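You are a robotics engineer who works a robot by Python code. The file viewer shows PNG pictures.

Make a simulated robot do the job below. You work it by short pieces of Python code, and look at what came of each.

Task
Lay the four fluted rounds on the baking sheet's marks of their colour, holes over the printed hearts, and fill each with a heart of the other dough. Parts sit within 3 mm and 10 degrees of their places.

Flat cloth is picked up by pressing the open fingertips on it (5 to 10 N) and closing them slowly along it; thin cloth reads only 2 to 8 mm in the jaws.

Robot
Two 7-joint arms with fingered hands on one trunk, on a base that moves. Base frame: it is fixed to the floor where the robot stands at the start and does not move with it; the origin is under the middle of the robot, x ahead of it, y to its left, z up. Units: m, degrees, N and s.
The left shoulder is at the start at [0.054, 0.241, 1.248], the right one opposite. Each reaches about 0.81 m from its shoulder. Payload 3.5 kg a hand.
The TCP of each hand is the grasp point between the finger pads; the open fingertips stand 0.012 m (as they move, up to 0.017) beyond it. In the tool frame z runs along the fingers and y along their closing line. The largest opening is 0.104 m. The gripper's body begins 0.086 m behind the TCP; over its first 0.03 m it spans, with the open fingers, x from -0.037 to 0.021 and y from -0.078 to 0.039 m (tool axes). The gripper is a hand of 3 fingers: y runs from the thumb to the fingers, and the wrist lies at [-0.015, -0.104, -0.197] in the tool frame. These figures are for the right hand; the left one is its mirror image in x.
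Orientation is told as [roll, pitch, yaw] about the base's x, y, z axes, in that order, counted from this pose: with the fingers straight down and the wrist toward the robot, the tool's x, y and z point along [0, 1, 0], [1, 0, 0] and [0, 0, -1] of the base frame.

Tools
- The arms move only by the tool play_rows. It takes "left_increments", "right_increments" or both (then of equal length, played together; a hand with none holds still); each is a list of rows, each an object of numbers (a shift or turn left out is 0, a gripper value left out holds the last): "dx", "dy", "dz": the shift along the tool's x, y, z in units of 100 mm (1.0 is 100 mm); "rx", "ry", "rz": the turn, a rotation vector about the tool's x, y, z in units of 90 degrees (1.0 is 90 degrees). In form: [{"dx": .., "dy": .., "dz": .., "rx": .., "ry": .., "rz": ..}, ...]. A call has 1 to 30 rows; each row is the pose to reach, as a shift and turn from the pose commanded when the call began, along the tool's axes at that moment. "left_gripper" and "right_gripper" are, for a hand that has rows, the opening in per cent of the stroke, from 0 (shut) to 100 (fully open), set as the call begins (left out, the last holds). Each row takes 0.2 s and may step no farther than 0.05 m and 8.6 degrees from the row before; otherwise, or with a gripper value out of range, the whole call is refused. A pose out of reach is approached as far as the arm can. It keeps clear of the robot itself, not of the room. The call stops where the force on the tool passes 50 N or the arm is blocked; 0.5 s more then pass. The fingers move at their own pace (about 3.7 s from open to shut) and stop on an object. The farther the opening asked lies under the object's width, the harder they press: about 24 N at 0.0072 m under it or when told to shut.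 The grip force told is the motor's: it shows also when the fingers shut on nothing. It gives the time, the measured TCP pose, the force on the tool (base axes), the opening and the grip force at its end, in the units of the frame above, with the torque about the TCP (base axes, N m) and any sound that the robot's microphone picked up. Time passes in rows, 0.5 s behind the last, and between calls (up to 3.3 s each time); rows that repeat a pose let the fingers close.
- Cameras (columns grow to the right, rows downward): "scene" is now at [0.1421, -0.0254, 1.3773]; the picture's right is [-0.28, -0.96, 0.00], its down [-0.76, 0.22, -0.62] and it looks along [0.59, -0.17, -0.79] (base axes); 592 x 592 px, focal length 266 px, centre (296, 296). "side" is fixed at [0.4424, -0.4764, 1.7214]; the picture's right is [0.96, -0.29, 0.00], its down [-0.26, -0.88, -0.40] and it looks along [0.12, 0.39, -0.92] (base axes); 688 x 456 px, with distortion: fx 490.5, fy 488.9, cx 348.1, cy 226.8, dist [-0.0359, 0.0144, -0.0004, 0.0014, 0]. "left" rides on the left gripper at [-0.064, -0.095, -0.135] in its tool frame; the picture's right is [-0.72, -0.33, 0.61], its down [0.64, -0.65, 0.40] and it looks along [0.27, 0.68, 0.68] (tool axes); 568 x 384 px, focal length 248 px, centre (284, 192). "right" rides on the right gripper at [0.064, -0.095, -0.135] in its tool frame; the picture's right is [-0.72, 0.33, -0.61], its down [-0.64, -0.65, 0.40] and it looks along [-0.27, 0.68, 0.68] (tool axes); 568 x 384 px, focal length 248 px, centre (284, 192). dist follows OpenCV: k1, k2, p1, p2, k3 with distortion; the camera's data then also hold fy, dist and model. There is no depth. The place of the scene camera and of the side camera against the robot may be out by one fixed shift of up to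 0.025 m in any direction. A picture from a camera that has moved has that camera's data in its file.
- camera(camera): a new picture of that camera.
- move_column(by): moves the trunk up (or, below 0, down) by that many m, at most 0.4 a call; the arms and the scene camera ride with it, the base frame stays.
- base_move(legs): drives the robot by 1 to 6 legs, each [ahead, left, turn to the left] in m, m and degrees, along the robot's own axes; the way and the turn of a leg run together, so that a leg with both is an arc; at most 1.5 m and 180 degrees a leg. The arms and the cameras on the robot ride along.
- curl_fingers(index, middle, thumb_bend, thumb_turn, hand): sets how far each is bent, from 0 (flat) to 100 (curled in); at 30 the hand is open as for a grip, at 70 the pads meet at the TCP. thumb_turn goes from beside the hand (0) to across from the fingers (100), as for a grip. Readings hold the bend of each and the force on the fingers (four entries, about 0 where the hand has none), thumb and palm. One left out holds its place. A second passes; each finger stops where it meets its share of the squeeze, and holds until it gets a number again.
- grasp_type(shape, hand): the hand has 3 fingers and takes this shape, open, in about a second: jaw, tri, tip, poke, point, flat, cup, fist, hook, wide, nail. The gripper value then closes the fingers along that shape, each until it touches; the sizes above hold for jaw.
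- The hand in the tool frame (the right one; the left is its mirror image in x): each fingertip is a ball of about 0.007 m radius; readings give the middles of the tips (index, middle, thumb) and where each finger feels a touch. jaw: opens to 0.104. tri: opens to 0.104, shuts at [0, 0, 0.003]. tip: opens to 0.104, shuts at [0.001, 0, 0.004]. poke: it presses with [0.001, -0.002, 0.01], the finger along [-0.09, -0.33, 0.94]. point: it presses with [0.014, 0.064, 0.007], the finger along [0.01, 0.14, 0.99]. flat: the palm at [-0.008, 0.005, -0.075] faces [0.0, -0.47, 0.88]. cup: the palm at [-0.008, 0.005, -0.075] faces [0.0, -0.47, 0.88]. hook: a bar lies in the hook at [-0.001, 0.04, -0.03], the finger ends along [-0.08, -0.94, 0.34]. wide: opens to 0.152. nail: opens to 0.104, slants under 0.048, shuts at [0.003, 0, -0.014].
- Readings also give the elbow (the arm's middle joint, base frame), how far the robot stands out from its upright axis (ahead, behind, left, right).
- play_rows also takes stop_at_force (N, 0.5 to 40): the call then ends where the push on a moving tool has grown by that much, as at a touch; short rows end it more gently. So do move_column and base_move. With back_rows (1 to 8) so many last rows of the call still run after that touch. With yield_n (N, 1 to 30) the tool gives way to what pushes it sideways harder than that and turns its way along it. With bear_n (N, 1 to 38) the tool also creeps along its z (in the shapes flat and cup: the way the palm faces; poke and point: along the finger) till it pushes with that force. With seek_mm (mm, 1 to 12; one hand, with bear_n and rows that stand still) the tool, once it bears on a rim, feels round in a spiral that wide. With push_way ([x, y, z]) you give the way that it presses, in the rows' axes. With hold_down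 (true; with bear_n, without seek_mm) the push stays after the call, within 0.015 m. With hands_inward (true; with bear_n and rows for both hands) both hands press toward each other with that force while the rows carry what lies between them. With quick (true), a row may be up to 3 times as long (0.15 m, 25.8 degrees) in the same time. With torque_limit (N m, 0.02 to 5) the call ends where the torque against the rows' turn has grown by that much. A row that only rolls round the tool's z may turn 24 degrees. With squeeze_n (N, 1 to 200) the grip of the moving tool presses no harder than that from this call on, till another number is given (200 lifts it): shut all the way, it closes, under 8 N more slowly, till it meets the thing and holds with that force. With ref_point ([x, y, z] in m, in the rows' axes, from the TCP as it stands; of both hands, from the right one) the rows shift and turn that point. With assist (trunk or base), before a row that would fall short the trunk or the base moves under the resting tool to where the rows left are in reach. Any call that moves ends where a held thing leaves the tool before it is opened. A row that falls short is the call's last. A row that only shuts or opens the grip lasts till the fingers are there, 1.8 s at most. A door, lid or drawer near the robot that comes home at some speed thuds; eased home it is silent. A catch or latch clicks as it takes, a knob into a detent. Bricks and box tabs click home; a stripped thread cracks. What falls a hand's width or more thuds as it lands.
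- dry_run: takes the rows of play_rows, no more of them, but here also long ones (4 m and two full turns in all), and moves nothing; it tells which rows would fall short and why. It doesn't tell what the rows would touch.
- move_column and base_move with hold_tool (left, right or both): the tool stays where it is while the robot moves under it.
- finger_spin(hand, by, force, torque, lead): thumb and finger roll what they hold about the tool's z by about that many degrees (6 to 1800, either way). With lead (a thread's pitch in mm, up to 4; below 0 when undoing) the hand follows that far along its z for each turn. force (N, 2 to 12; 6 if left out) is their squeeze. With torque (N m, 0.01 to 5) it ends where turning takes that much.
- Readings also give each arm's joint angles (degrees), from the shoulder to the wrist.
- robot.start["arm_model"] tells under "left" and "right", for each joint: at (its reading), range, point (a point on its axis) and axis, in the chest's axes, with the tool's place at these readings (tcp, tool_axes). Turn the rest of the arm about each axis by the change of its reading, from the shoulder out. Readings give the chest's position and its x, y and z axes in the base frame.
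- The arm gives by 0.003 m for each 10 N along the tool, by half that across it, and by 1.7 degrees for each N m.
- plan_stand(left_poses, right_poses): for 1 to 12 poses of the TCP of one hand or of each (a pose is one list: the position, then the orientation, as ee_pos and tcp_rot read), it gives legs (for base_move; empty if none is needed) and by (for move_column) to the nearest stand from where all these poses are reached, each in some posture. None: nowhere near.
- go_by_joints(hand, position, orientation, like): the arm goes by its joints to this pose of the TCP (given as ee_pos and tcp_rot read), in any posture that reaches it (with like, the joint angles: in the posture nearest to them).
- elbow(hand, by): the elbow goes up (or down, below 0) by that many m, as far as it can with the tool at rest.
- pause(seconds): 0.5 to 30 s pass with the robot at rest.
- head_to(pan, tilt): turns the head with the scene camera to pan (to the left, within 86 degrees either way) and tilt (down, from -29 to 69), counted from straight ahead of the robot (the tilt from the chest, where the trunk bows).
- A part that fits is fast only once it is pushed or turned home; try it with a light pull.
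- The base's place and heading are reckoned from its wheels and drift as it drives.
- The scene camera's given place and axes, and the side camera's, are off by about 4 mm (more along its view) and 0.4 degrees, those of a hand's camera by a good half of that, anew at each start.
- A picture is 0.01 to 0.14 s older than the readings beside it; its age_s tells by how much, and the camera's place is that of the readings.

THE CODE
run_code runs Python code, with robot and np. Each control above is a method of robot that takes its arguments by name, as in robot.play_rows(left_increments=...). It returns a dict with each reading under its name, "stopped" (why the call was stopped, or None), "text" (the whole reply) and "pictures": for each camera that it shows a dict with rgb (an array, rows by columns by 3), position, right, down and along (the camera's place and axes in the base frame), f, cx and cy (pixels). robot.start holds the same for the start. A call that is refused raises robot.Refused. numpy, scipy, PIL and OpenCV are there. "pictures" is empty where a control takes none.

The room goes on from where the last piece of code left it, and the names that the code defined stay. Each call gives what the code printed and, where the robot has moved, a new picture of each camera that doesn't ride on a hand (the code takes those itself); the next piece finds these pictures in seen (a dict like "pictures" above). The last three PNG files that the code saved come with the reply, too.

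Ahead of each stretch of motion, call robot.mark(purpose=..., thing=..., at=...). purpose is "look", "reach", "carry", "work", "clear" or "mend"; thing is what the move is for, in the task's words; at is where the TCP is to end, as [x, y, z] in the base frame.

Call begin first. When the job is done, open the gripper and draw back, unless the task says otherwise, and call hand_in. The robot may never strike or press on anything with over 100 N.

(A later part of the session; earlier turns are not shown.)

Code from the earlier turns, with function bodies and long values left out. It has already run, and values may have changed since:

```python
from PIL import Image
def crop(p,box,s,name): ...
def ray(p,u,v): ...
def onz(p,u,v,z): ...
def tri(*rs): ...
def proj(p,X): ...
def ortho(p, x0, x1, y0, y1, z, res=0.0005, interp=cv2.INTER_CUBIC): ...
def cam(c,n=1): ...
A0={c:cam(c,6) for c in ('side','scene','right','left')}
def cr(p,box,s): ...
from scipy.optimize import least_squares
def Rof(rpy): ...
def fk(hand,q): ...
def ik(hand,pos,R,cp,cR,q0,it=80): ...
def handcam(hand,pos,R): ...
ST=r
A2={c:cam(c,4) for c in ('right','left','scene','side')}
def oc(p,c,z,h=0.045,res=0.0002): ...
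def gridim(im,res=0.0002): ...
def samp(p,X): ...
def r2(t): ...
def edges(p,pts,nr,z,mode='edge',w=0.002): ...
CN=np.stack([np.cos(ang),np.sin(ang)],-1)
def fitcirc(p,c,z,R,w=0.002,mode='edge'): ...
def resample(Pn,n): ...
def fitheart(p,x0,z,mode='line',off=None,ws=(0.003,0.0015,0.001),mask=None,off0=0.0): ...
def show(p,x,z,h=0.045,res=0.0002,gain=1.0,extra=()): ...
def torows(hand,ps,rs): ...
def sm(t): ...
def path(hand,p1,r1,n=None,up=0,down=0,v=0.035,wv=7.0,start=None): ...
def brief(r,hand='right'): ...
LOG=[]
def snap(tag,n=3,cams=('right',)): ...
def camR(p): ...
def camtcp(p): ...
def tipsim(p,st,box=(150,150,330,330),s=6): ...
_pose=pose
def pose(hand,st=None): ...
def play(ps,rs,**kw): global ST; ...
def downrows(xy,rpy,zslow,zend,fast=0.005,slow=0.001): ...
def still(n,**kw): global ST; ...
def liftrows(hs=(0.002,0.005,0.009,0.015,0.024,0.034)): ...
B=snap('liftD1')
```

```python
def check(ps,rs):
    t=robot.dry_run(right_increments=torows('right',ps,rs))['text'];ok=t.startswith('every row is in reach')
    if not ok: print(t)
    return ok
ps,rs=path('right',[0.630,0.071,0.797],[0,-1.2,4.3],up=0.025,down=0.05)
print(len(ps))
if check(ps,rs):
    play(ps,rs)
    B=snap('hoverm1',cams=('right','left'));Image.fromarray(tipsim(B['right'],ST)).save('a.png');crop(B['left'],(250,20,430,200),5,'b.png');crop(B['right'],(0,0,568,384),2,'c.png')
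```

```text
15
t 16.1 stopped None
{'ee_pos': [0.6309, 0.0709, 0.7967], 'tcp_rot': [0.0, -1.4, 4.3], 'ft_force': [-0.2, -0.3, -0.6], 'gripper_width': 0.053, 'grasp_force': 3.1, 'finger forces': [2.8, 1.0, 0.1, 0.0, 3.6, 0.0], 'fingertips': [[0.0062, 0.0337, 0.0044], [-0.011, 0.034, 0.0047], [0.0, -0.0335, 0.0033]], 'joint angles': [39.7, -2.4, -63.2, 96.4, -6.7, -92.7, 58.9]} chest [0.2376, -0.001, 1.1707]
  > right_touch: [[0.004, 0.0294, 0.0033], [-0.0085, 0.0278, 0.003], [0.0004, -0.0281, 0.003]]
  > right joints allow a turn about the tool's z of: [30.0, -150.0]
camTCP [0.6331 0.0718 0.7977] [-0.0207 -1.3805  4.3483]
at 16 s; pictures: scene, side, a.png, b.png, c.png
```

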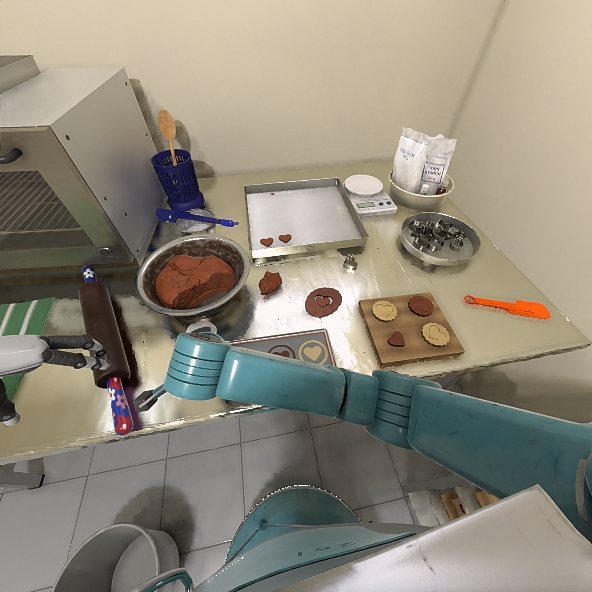

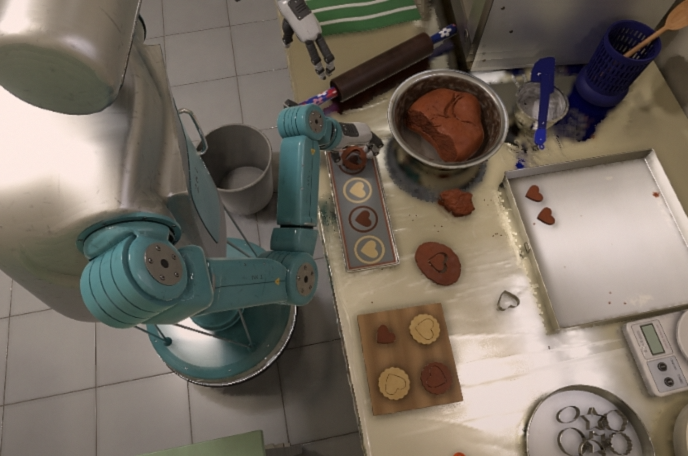

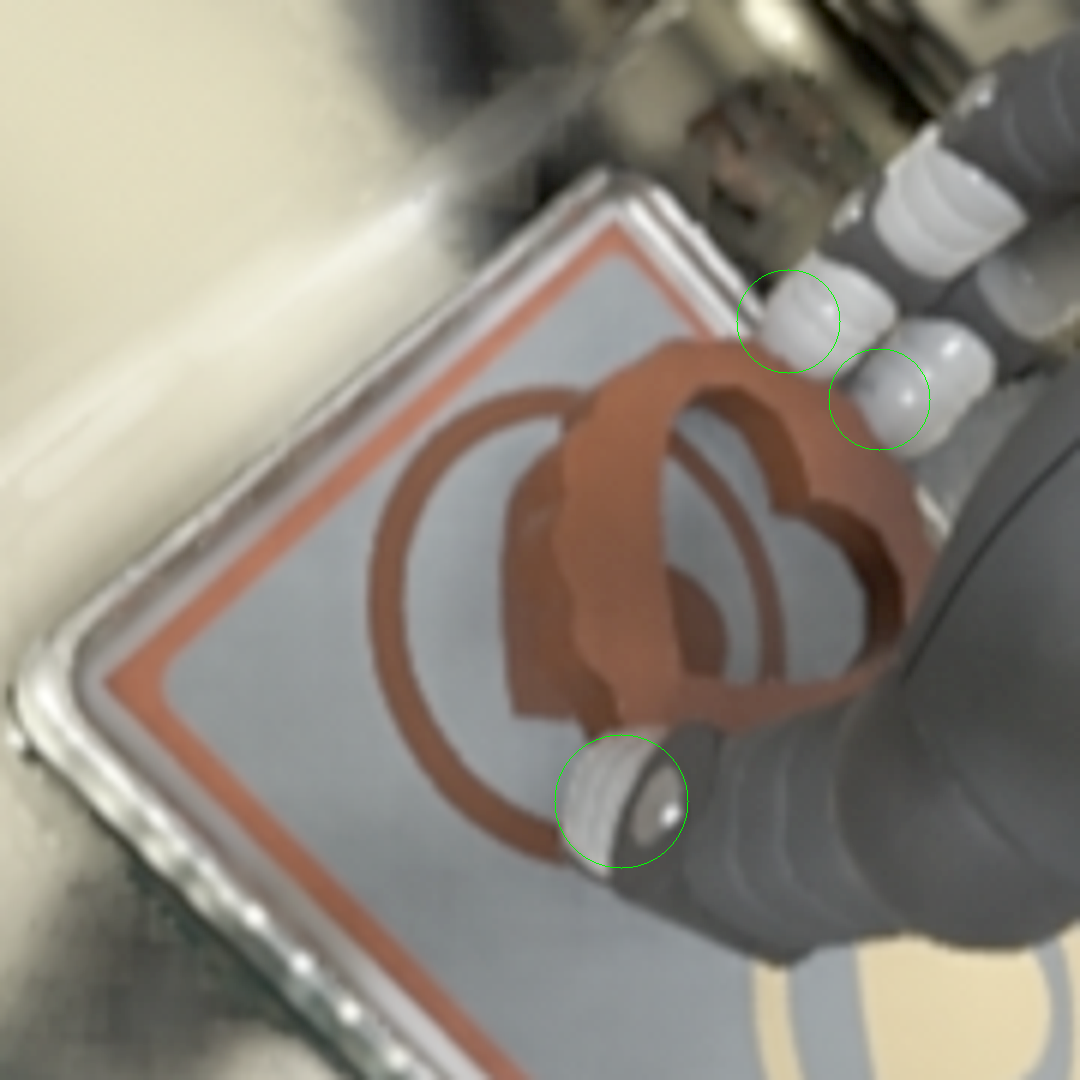

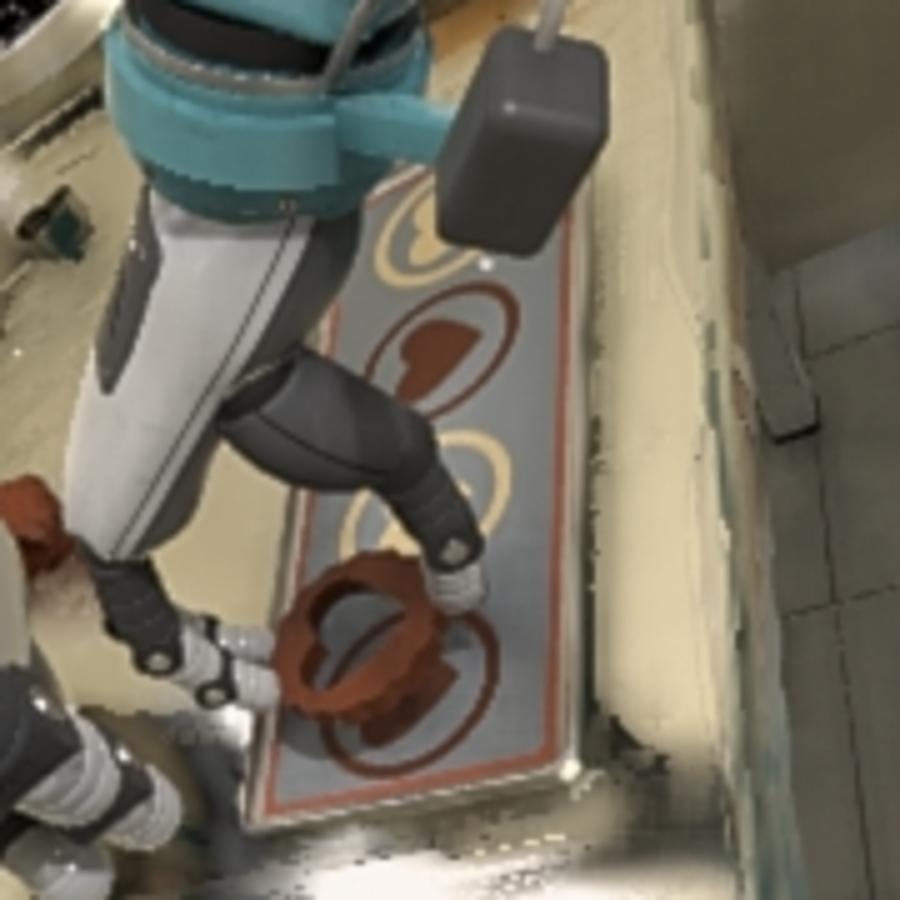

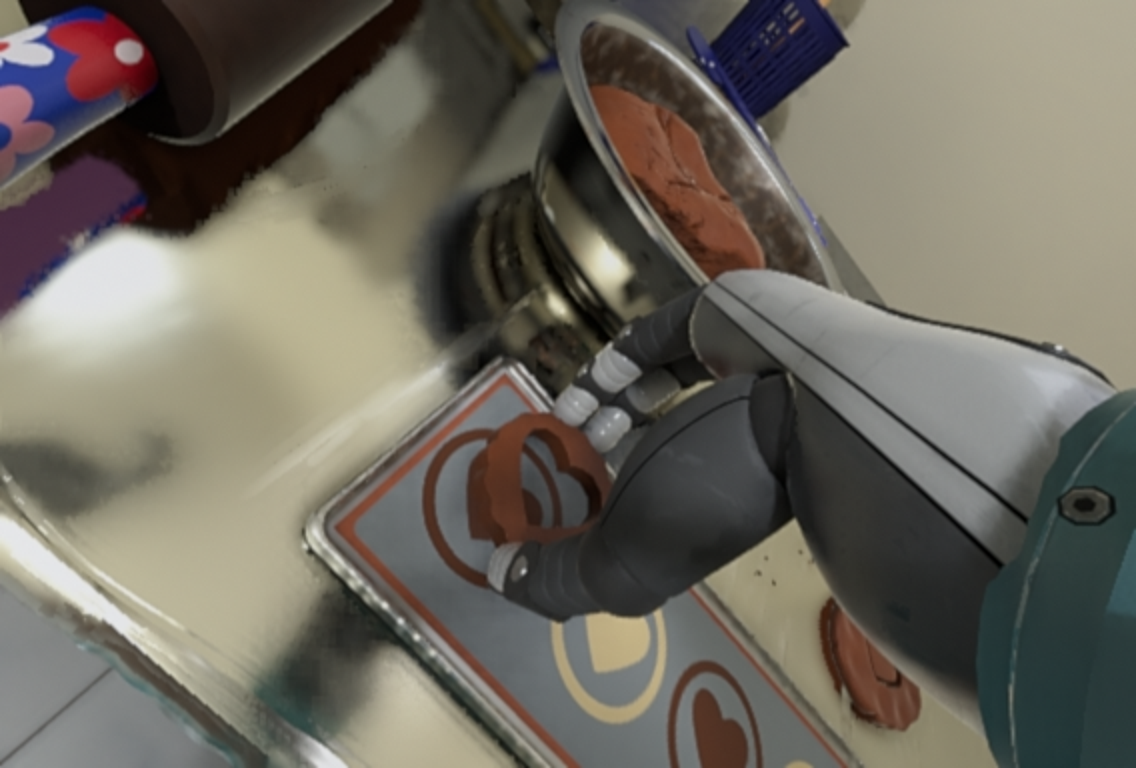

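```python
SP=0.0713
def markc(x,i): return np.array(x[:2])+r2(x[2])@np.array([0,-SP*i])
def fitsheet(p,x0,z=None,idx=(0,1,2,3),th=None):
    x=np.array(x0,float)  # m1 x,y,theta,z
    if z is not None: x[3]=z
    for w in (0.003,0.002,0.0015):
        E=[]
        for i in idx:
            for Rr,sg in ((0.0317,-1),(0.0267,1)):
                e,st=edges(p,markc(x,i)+Rr*CN,CN,x[3],tuple(sg*np.array([0.1,-0.5,-0.7] if i%2==0 else [0.8,0.5,-0.4])),w)
                E.append((i,Rr,e,st))
        Q=[]
        for a,b in zip(E[::2],E[1::2]):
            ok=(a[3]>5)&(b[3]>5)&(np.abs(np.linalg.norm(a[2]-b[2],axis=1)-0.005)<0.0008)
            Q+=[(a[0],a[1],a[2][ok]),(b[0],b[1],b[2][ok])]
        z0=x[3];o=p['position']
        def f(y):
            k=(y[3]-o[2])/(z0-o[2])
            return np.concatenate([np.linalg.norm(o[:2]+(e-o[:2])*k-markc(y,i),axis=1)-Rr for i,Rr,e in Q])
        free=[0,1]+([2] if th is None else [])+([3] if z is None else [])
        if th is not None: x[2]=th
        def g(v):
            y=x.copy();y[free]=v;return f(y)
        s=least_squares(g,x[free],loss='cauchy',f_scale=0.0003,x_scale=np.array([1e-3,1e-3,1,1e-3])[free]);x[free]=s.x
    return x,[len(q[2]) for q in Q[::2]],round(float(np.median(np.abs(s.fun))*1000),3)
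print(fitsheet(B['right'],[0.630,0.068,-7.07,0.768]))
print(fitsheet(A2['right'],[0.630,0.068,-7.07,0.768],idx=(2,3)))
print(fitsheet(A2['left'],[0.629,0.070,-7.07,0.77]))
print(fitsheet(LOG[0]['left'],[0.629,0.070,-7.07,0.77]))
t,rr=pose('right')
for dz in (-0.004,-0.002,0.0):
    x=fitheart(B['right'],[t[0],t[1]-0.003,-7],t[2]+dz,'edge',ws=(0.002,0.001,0.0008),off0=0.0003);print(dz,x)
x=fitheart(B['right'],[t[0],t[1]-0.003,-7],t[2]-0.002,'edge',ws=(0.002,0.001,0.0008),off0=0.0003)[0]
Image.fromarray(show(B['right'],x,t[2]-0.002,res=0.0001,gain=1.4)).save('a.png')
```

```text
(array([ 0.6322,  0.0726, -7.0604,  0.7646]), [81, 68, 68, 0], 0.147)
(array([ 0.6306,  0.0684, -7.0786,  0.7669]), [84, 120], 0.149)
(array([ 0.6287,  0.0701, -7.1227,  0.7695]), [120, 120, 93, 0], 0.101)
(array([ 0.6238,  0.0778, -6.9571,  0.7702]), [114, 120, 105, 64], 0.181)
-0.004 (array([ 0.6354,  0.0675, -7.9136,  0.0007]), 105, 0.14316580515231428)
-0.002 (array([ 0.6338,  0.0684, -7.9711,  0.0005]), 105, 0.18876462539853642)
0.0 (array([ 0.6322,  0.0693, -8.0062,  0.0003]), 105, 0.20903234780339428)
at 16 s; pictures: a.png
```

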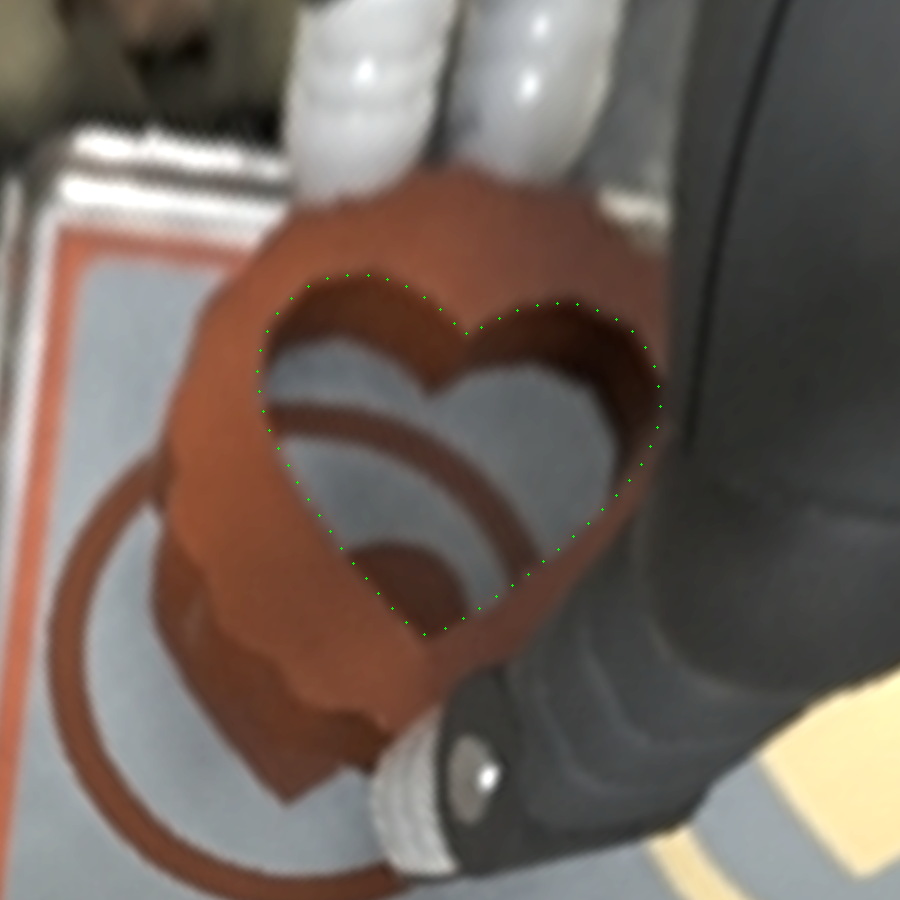

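```python
B['side']=cam('side',4)
SL=fitsheet(LOG[0]['left'],[0.6238,0.0778,-7.07,0.77])[0];SS=fitsheet(A0['side'],[0.6176,0.0769,-7.07,0.762]);print(SL,SS);SS=SS[0]
print(LOG[0]['left']['position'],B['left']['position'],fitsheet(B['left'],SL))
SL=fitsheet(B['left'],SL)[0]
ims=[]
for c,s in (('left',SL),('side',SS)):
    x=fitheart(B[c],[s[0]+0.003,s[1]-0.005,-8],s[3]+0.029,'edge',off=0.0007,ws=(0.002,0.0015,0.001));print(c,x,x[0][:2]-s[:2])
    ims.append(show(B[c],x[0],s[3]+0.029,gain=1.4))
Image.fromarray(np.hstack(ims)).save('a.png')
```

```text
[ 0.6248  0.0761 -7.2208  0.768 ] (array([ 0.6171,  0.0756, -7.0739,  0.7644]), [120, 111, 114, 113], 0.15)
[0.4802 0.3137 1.0546] [0.4802 0.3127 1.0545] (array([ 0.6252,  0.0756, -7.2043,  0.7681]), [84, 50, 82, 43], 0.199)
left (array([ 0.6279,  0.0699, -7.6652,  0.0007]), 96, 0.27191579385916165) [ 0.0027 -0.0057]
side (array([ 0.6199,  0.0712, -8.9021,  0.0007]), 107, 0.2230882256475903) [ 0.0027 -0.0044]
at 16 s; pictures: a.png
```

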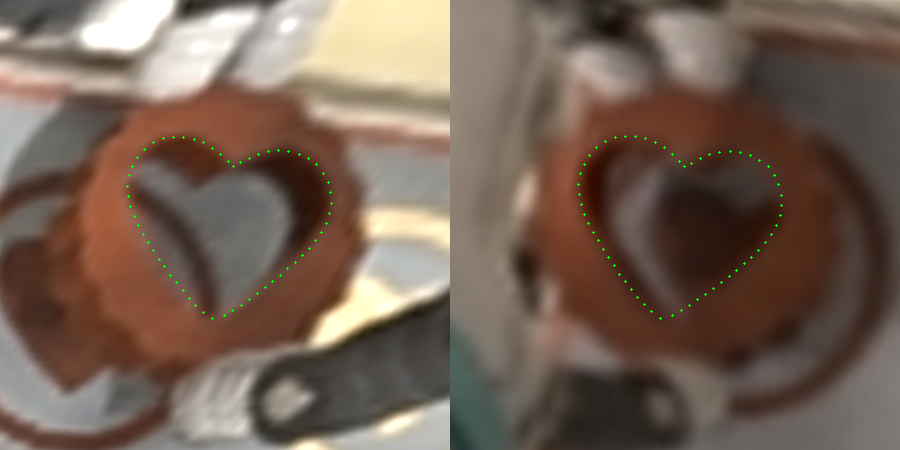

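```python
t,rr=pose('right')
robot.mark(purpose='carry',thing='dark fluted round',at=[t[0]-0.003,t[1]+0.005,0.777])
play(*downrows(t[:2]+[-0.003,0.005],[0,-1.2,rr[2]+0.9],0.781,0.773,fast=0.004),stop_at_force=2.5)
B=snap('setm1',cams=('right','left','side'))
def held(B,i,x0,dz=-0.004,mode='edge',off=None,rel=(0.002,-0.004)):
    t,rr=camtcp(B['right'])
    s=fitsheet(B['right'],x0);print('sheet',s)
    g=t[:2]+r2(rr[2])@np.array(rel)
    x=fitheart(B['right'],[*g,-7],t[2]+dz,mode,ws=(0.003,0.002,0.001,0.0008),off=off,off0=0.0005);print('hole',x)
    d=markc(s[0],i)-x[0][:2];print('to go',d*1000,s[0][2]-x[0][2],'top over sheet',t[2]+dz-s[0][3])
    Image.fromarray(show(B['right'],x[0],t[2]+dz,res=0.00015,gain=1.3)).save('a.png')
    return d,s[0][2]-x[0][2],s[0],x[0]
_=held(B,0,[0.6322,0.0726,-7.07,0.7646])
```

```text
t 18.9 stopped stopped in row 11 (right hand): the force on the tool changed by as much as was asked; the commanded pose now lies on the row's line, as far along as the tool got
{'ee_pos': [0.628, 0.076, 0.7766], 'tcp_rot': [0.1, -1.1, 5.1], 'ft_force': [-0.4, -0.1, 1.0], 'gripper_width': 0.0524, 'grasp_force': 4.1, 'finger forces': [2.8, 1.2, 0.1, 0.0, 4.3, 0.1], 'fingertips': [[0.0062, 0.0337, 0.0044], [-0.011, 0.034, 0.0047], [0.0, -0.0335, 0.0033]], 'joint angles': [41.1, -1.3, -66.9, 93.7, -4.7, -89.7, 62.5]} chest [0.2383, 0.0, 1.1692]
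  > right_touch: [[0.0035, 0.0289, 0.0038], [-0.0088, 0.0274, 0.0036], [0.0003, -0.0287, 0.0043]]
  > right joints allow a turn about the tool's z of: [30.0, -150.0]
  > stopped in row 11 (right hand): the force on the tool changed by as much as was asked; the commanded pose now lies on the row's line, as far along as the tool got
camTCP [0.63   0.0763 0.7776] [ 0.0767 -1.0199  5.1181]
sheet (array([ 0.6321,  0.072 , -7.1183,  0.7646]), [5, 76, 63, 0], 0.111)
hole (array([ 0.6324,  0.072 , -6.433 ,  0.0006]), 109, 0.1458948650062404)
to go [-0.256  -0.0684] -0.6852622173221921 top over sheet 0.008999815741547845
at 19 s; pictures: scene, side, a.png
```

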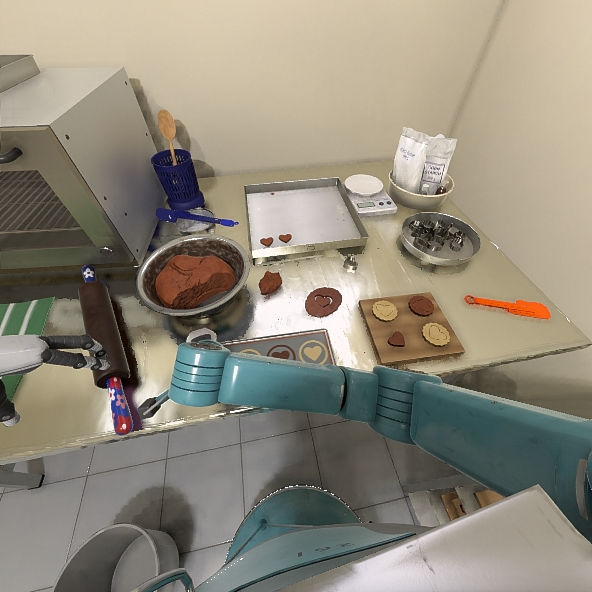

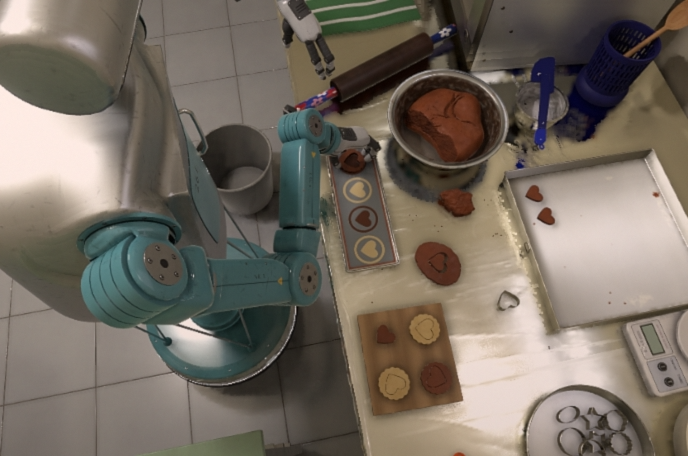

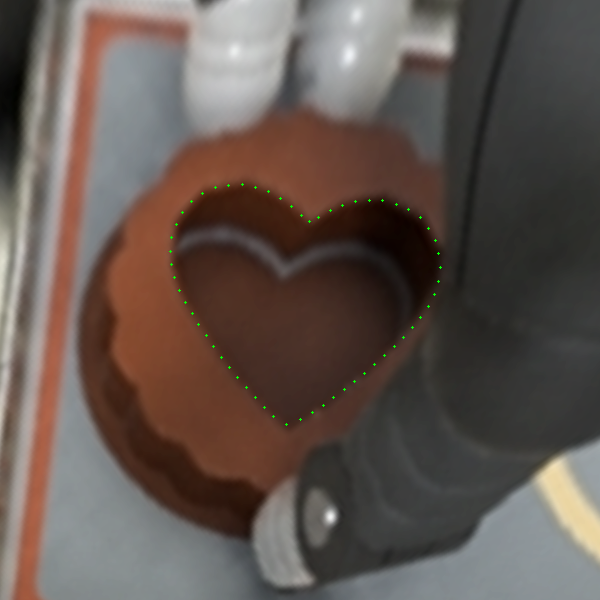

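```python
def release(thing,g=67,hs=(0,0.003,0.009,0.017,0.025)):
    t,rr=pose('right');robot.mark(purpose='clear',thing=thing,at=[t[0],t[1],t[2]+hs[-1]])
    play(*liftrows(hs),right_gripper=g)
release('dark fluted round')
B=snap('relm1',cams=('right','left'))
def placed(B,i,x0,mode='edge'):
    s=fitsheet(B['right'],x0);print('sheet',s)
    x=fitheart(B['right'],[*markc(s[0],i),-7],s[0][3]+0.0085,mode,ws=(0.002,0.001,0.0008),off0=0.0005);print('hole',x,'error',(x[0][:2]-markc(s[0],i))*1000,x[0][2]-s[0][2])
    Image.fromarray(show(B['right'],x[0],s[0][3]+0.0085,res=0.00015,gain=1.3)).save('b.png');return s[0],x[0]
_=placed(B,0,[0.6322,0.0726,-7.07,0.7646])
def tcpfor(c,yaw,rel=(0.002,-0.004)): return np.array(c[:2])-r2(yaw)@np.array(rel)
xy=tcpfor((0.644,-0.428),110,(0.001,-0.003))
ps,rs=path('right',[*xy,0.815],[0,-1.2,110],up=0.05,down=0.04,wv=7.5);print(len(ps),xy)
robot.mark(purpose='reach',thing='dark fluted round',at=[*xy,0.789])
if check(ps,rs):
    play(ps,rs)
    B=snap('hoverD2');Image.fromarray(tipsim(B['right'],ST)).save('a.png')
    print(fitheart(B['right'],[0.644,-0.428,142],0.785,ws=(0.004,0.003,0.0015,0.001)))
```

```text
t 21.1 stopped None
{'ee_pos': [0.6284, 0.0745, 0.8024], 'tcp_rot': [0.1, -1.2, 5.1], 'ft_force': [0.4, -0.2, -0.3], 'gripper_width': 0.0682, 'grasp_force': 0.1, 'finger forces': [0.0, 0.0, 0.1, 0.0, 0.0, 0.1], 'fingertips': [[0.0057, 0.0421, 0.0038], [-0.0109, 0.0418, 0.0038], [0.0002, -0.0431, 0.0028]], 'joint angles': [43.8, -1.2, -67.1, 96.9, -2.3, -93.8, 62.8]} chest [0.2383, 0.0, 1.1696]
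  > right joints allow a turn about the tool's z of: [30.0, -150.0]
camTCP [0.6301 0.075  0.803 ] [ 0.0969 -1.1481  5.111 ]
sheet (array([ 0.6322,  0.0709, -7.1486,  0.7657]), [10, 63, 67, 0], 0.133)
hole (array([ 0.6324,  0.0709, -6.5   ,  0.0006]), 109, 0.1451791365088695) error [0.2268 0.0211] 0.6485572231270922
18 [ 0.6415 -0.43  ]
t 25.1 stopped None
{'ee_pos': [0.6399, -0.4302, 0.8154], 'tcp_rot': [0.0, -1.4, 110.0], 'ft_force': [0.8, 0.3, 1.2], 'gripper_width': 0.0683, 'grasp_force': 0.0, 'finger forces': [0.0, 0.0, 0.0, 0.0, 0.0, 0.0], 'fingertips': [[0.0057, 0.0421, 0.0038], [-0.0109, 0.0418, 0.0038], [0.0002, -0.0431, 0.0028]], 'joint angles': [58.9, 53.4, -47.9, 54.0, 101.6, -100.4, -115.5]} chest [0.2384, 0.0001, 1.1692]
  > right joints allow a turn about the tool's z of: [80.0, -70.0]
camTCP [ 0.6391 -0.429   0.8153] [ -0.0242  -1.5172 110.0705]
(array([  0.6431,  -0.4269, 142.2623,   0.0002]), 110, 0.09120317580177989)
at 25 s; pictures: scene, side, b.png, a.png
```

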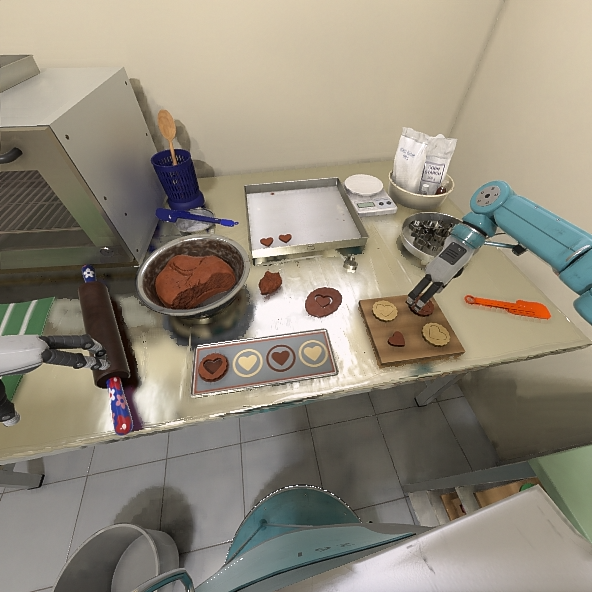

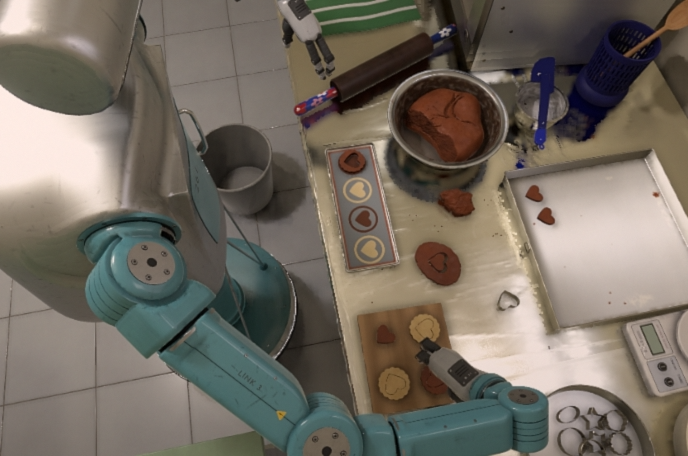

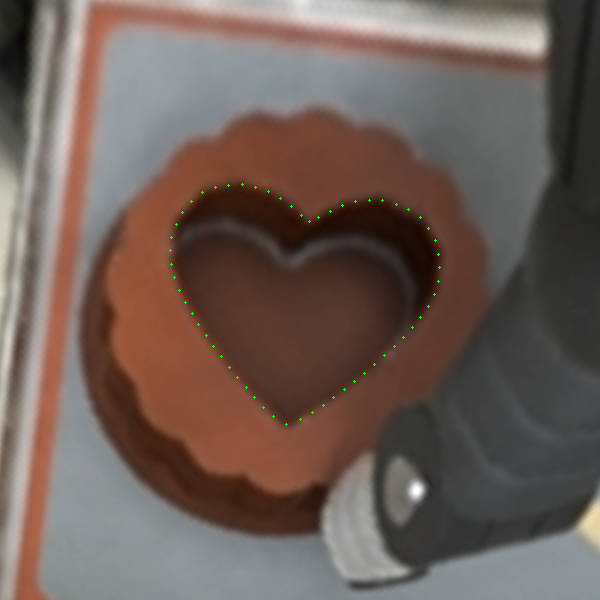

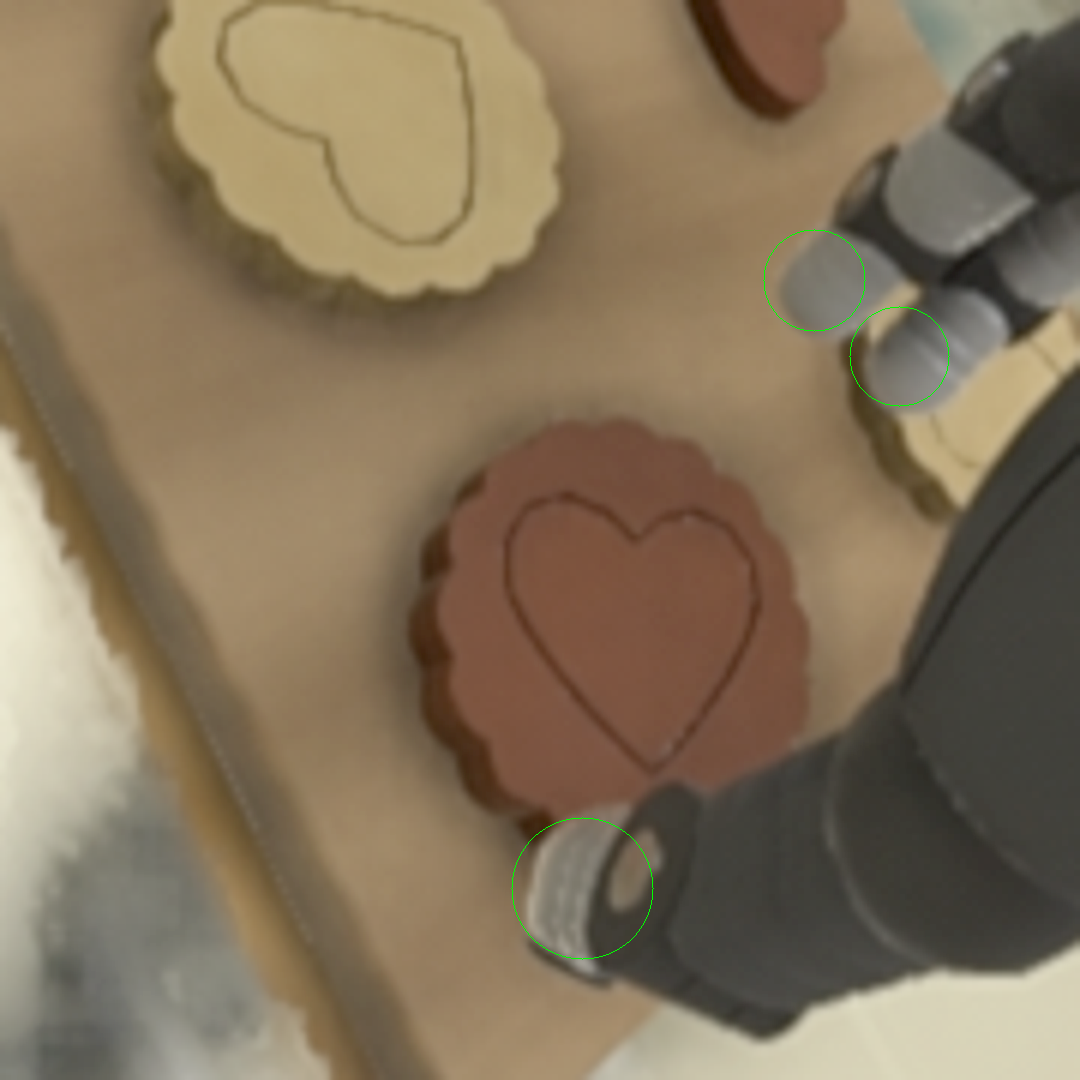

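```python
def grabround(c,yaw,thing):
    xy=tcpfor(c,yaw,(0.001,-0.004))
    robot.mark(purpose='reach',thing=thing,at=[*xy,0.789])
    play(*downrows(xy,[0,-1.0,yaw],0.793,0.784),stop_at_force=2.5)
    assert ST['stopped'] and pose('right')[0][2]<0.7925
    still(1,right_gripper=40,squeeze_n=4)
    B=snap('grip');Image.fromarray(tipsim(B['right'],ST)).save('a.png')
    t,rr=pose('right');x=fitheart(B['right'],c,t[2]-0.004)
    rel=r2(-rr[2])@(x[0][:2]-t[:2]);print(x,'rel',rel,x[0][2]-rr[2]);return rel,x[0][2]-rr[2]
rel,relth=grabround((0.6431,-0.4269,142.3),110,'dark fluted round')
```

```text
t 28.0 stopped stopped in row 12 (right hand): the force on the tool changed by as much as was asked; the commanded pose now lies on the row's line, as far along as the tool got
{'ee_pos': [0.6401, -0.429, 0.7886], 'tcp_rot': [0.0, -0.6, 110.0], 'ft_force': [-0.2, 0.2, -0.2], 'gripper_width': 0.0682, 'grasp_force': 0.1, 'finger forces': [0.0, 0.0, 0.1, 0.0, 0.6, 0.1], 'fingertips': [[0.0057, 0.0421, 0.0038], [-0.0109, 0.0418, 0.0038], [0.0002, -0.0431, 0.0028]], 'joint angles': [57.7, 51.1, -48.4, 50.2, 99.5, -98.0, -118.7]} chest [0.2384, 0.0001, 1.1692]
  > right_touch: [-, -, [0.0043, -0.0482, 0.0101]]
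  > right joints allow a turn about the tool's z of: [80.0, -70.0]
  > stopped in row 12 (right hand): the force on the tool changed by as much as was asked; the commanded pose now lies on the row's line, as far along as the tool got
camTCP [ 0.6398 -0.4311  0.7883] [  0.0313  -0.6578 109.9344]
t 29.1 stopped None
{'ee_pos': [0.6402, -0.4291, 0.7891], 'tcp_rot': [0.0, -0.6, 110.0], 'ft_force': [-0.2, -1.0, 2.5], 'gripper_width': 0.0526, 'grasp_force': 3.9, 'finger forces': [2.3, 0.5, 0.0, 0.0, 4.4, 0.1], 'fingertips': [[0.0053, 0.0324, 0.0039], [-0.0112, 0.0343, 0.0036], [0.0, -0.0355, 0.0033]], 'joint angles': [57.7, 51.1, -48.4, 50.4, 99.5, -98.0, -118.6]} chest [0.2383, 0.0002, 1.1692]
  > left_mean force: [-0.03, -0.03, -0.01]
  > right_mean force: [-0.09, -0.3, 1.39]
  > right_touch: [[0.0051, 0.0285, 0.0037], [-0.0089, 0.0281, 0.0038], [0.0018, -0.0325, 0.0057]]
  > right joints allow a turn about the tool's z of: [80.0, -70.0]
camTCP [ 0.6407 -0.4294  0.7897] [ -0.0206  -0.5931 109.999 ]
(array([  0.6443,  -0.4265, 142.3884,   0.0003]), 110, 0.09809600030572313) rel [ 0.0015 -0.0044] 32.38936579213704
at 29 s; pictures: scene, side, a.png
```

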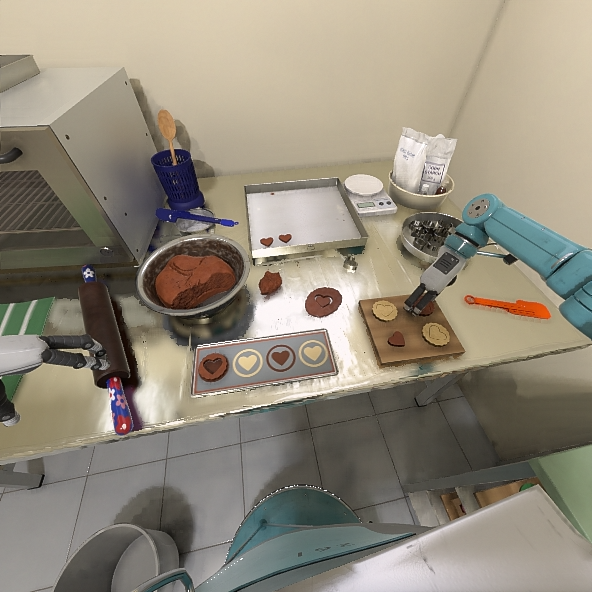

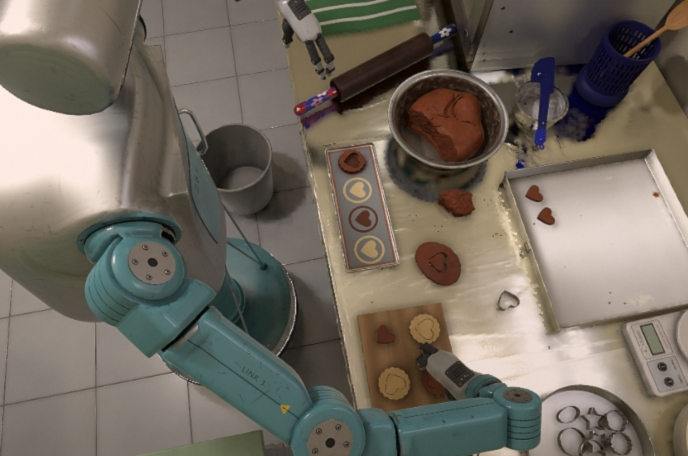

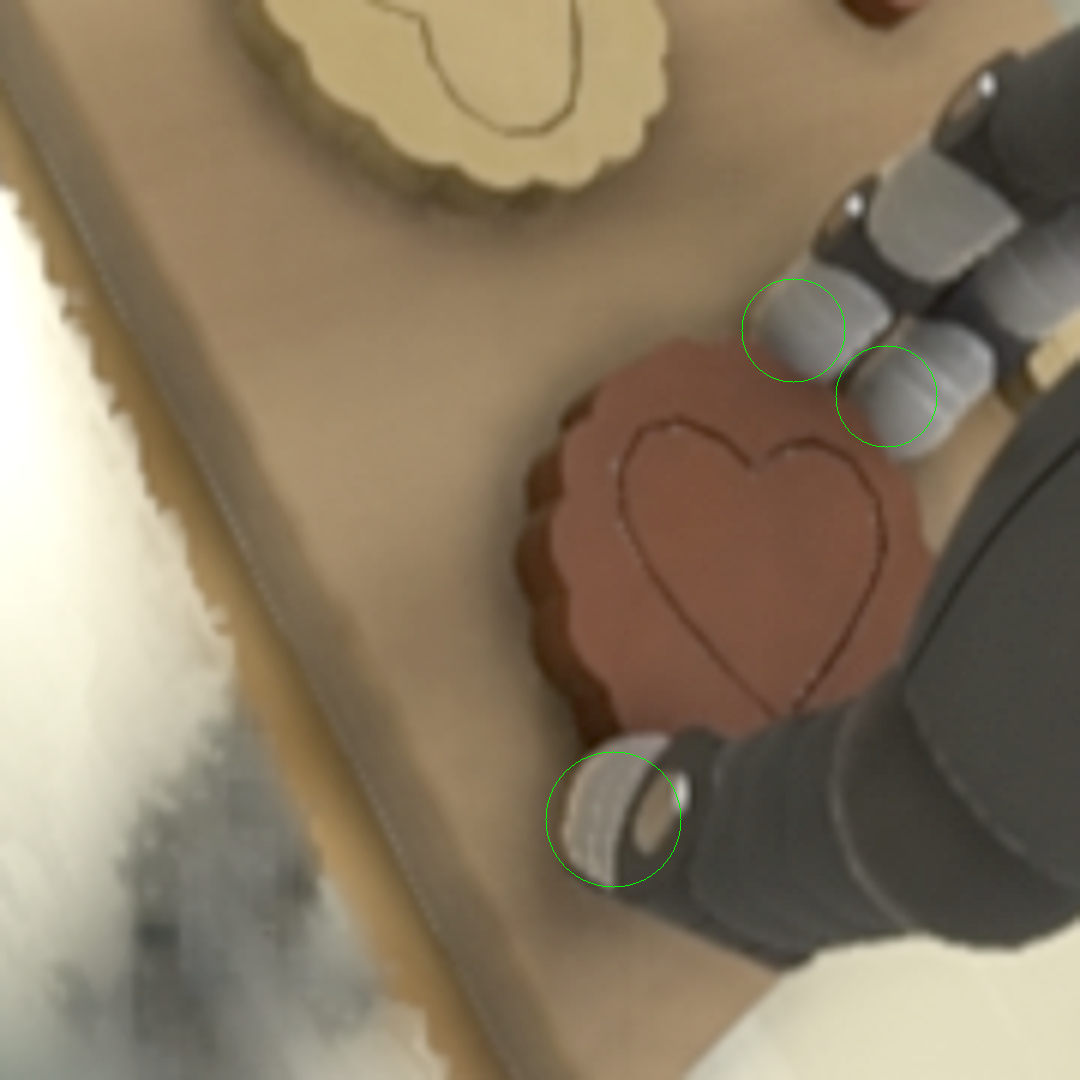

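```python
SH=np.array([0.631,0.0705,-7.1,0.7652])
def carry(i,rel,relth,thing,zh=0.795,hs=(0.002,0.005,0.009,0.015),go=True,zend=0.777):
    yaw=SH[2]-relth;xy=tcpfor(markc(SH,i),yaw,rel)
    ps,rs=liftrows(hs);p2,q2=path('right',[*xy,zh],[rs[0][0],rs[0][1],yaw],up=0.045,down=0.05,wv=7.8,start=(ps[-1],rs[-1]))
    ps+=p2;rs+=q2;print(len(ps),xy,yaw)
    assert check(ps,rs)
    robot.mark(purpose='carry',thing=thing,at=[*xy,zend])
    play(ps,rs)
carry(2,rel,relth,'dark fluted round')
B=snap('hoverm3',cams=('right','left'));crop(B['right'],(0,0,568,384),2,'c.png')
d,dth,s,x=held(B,2,SH)
```

```text
27 [ 0.615  -0.0667] -39.48936579213704
t 34.9 stopped None
{'ee_pos': [0.6141, -0.0673, 0.7937], 'tcp_rot': [0.1, -0.9, -39.4], 'ft_force': [-0.4, 1.1, -0.4], 'gripper_width': 0.0522, 'grasp_force': 4.3, 'finger forces': [2.7, 1.2, 0.0, 0.0, 3.6, 0.0], 'fingertips': [[0.0053, 0.0324, 0.0039], [-0.0107, 0.0325, 0.004], [-0.001, -0.0346, 0.003]], 'joint angles': [27.5, 0.8, -50.0, 106.6, -25.7, -114.3, 76.5]} chest [0.2385, 0.0, 1.1692]
  > right_touch: [[0.0039, 0.0283, 0.0037], [-0.0094, 0.0276, 0.0036], [-0.0015, -0.0291, 0.003]]
  > right joints allow a turn about the tool's z of: [0.0, -280.0]
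camTCP [ 0.616 -0.067  0.794] [ -0.0447  -0.9122 -39.4217]
sheet (array([ 0.6299,  0.0704, -7.2415,  0.7653]), [14, 120, 63, 11], 0.095)
hole (array([ 0.6143, -0.0721, -6.7932,  0.0006]), 108, 0.14504348823370367)
to go [-2.3577  1.052 ] -0.4483395345741119 top over sheet 0.024681717978903395
at 35 s; pictures: scene, side, c.png, a.png
```

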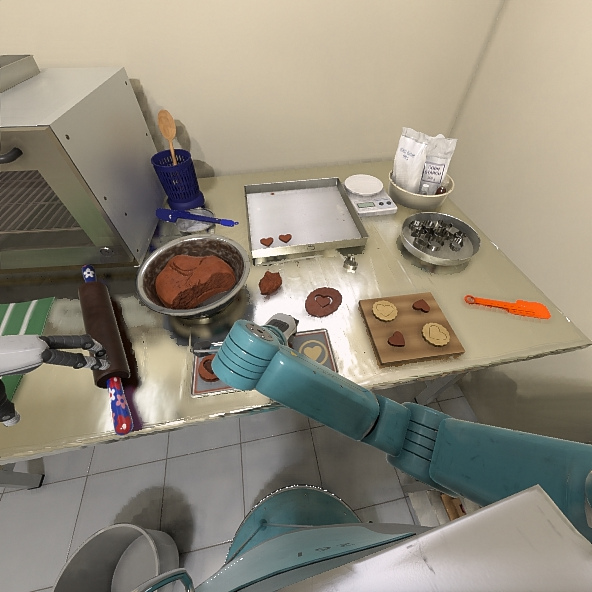

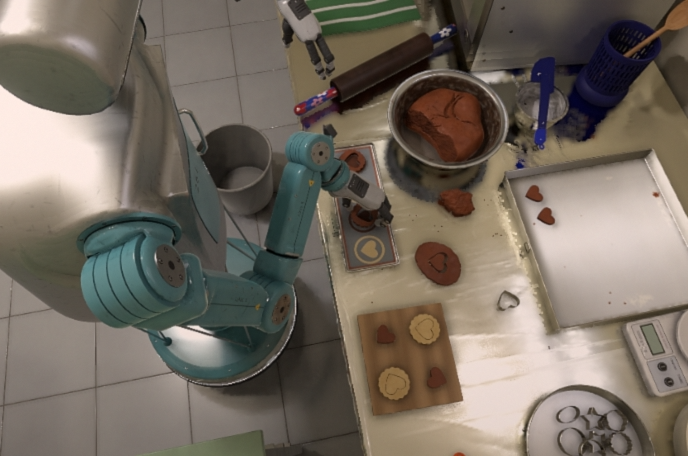

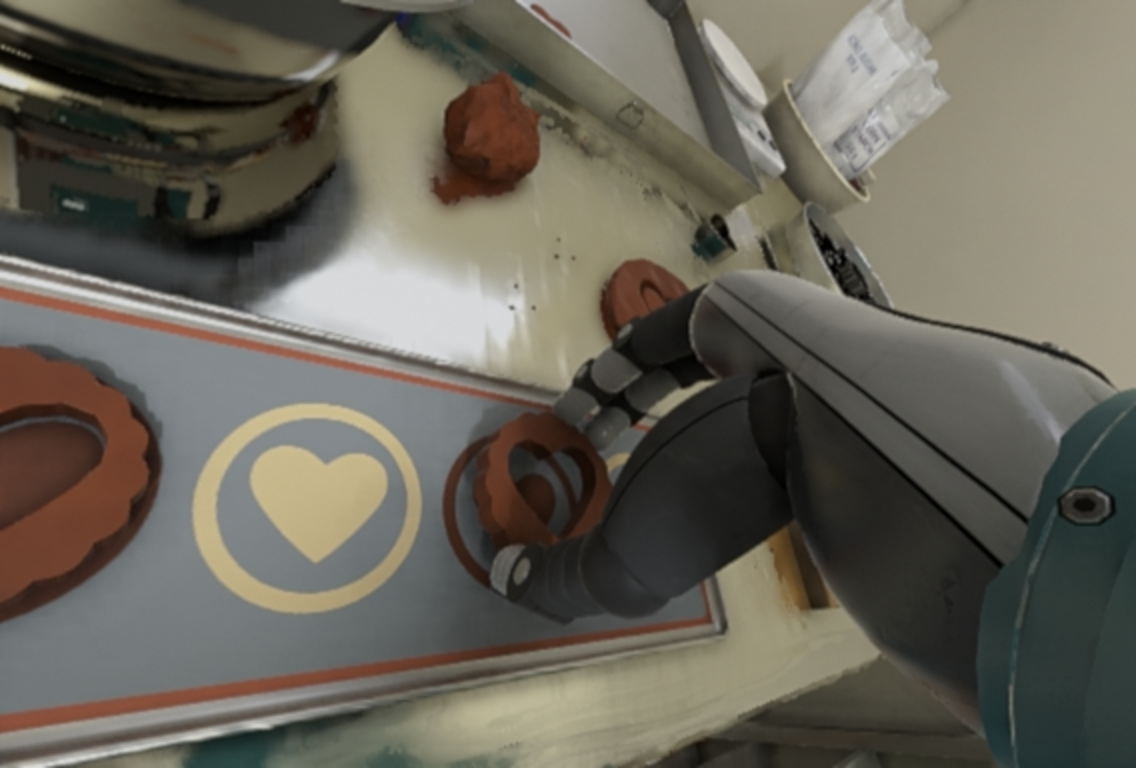

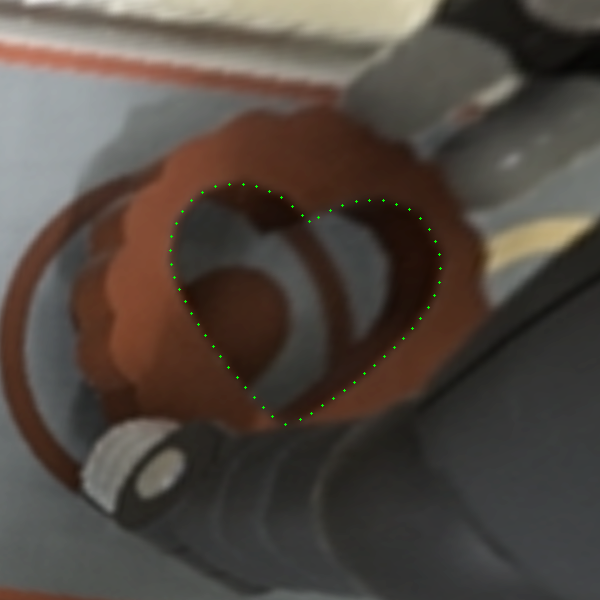

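```python
def setdown(d,dth,s,i,thing,pitch=None):
    t,rr=pose('right');ze=s[3]+0.0125
    robot.mark(purpose='carry',thing=thing,at=[*(t[:2]+d),ze])
    ps,rs=downrows(t[:2]+d,[0,rr[1] if pitch is None else pitch,rr[2]+dth],ze+0.003,ze-0.005,fast=0.004)
    assert check(ps,rs)
    play(ps,rs,stop_at_force=2.5)
    B=snap('set',cams=('right','left'));return held(B,i,s)
d,dth,s,x=setdown(d,dth,s,2,'dark fluted round',pitch=-0.7)
```

```text
t 37.5 stopped stopped in row 10 (right hand): the force on the tool changed by as much as was asked; the commanded pose now lies on the row's line, as far along as the tool got
{'ee_pos': [0.6119, -0.0673, 0.7757], 'tcp_rot': [-0.2, -0.3, -39.9], 'ft_force': [-0.5, 0.0, 0.5], 'gripper_width': 0.0525, 'grasp_force': 3.9, 'finger forces': [2.8, 1.3, 0.1, 0.0, 4.6, 0.0], 'fingertips': [[0.0053, 0.0324, 0.0039], [-0.011, 0.035, 0.0037], [0.0001, -0.0345, 0.0027]], 'joint angles': [26.0, 0.7, -50.0, 104.5, -26.0, -112.0, 78.1]} chest [0.2383, 0.0001, 1.1692]
  > right_touch: [[0.004, 0.028, 0.004], [-0.0092, 0.0281, 0.0042], [-0.0001, -0.0301, 0.004]]
  > right joints allow a turn about the tool's z of: [10.0, -280.0]
  > stopped in row 10 (right hand): the force on the tool changed by as much as was asked; the commanded pose now lies on the row's line, as far along as the tool got
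camTCP [ 0.6125 -0.0666  0.7766] [ -0.2136  -0.3337 -39.8674]
sheet (array([ 0.6284,  0.0696, -7.063 ,  0.7651]), [15, 120, 7, 0], 0.05)
hole (array([ 0.6109, -0.0715, -7.5913,  0.0005]), 110, 0.10041583310113394)
to go [-0.0741 -0.4643] 0.5282880903215039 top over sheet 0.0075061130062177295
at 38 s; pictures: scene, side, a.png
```

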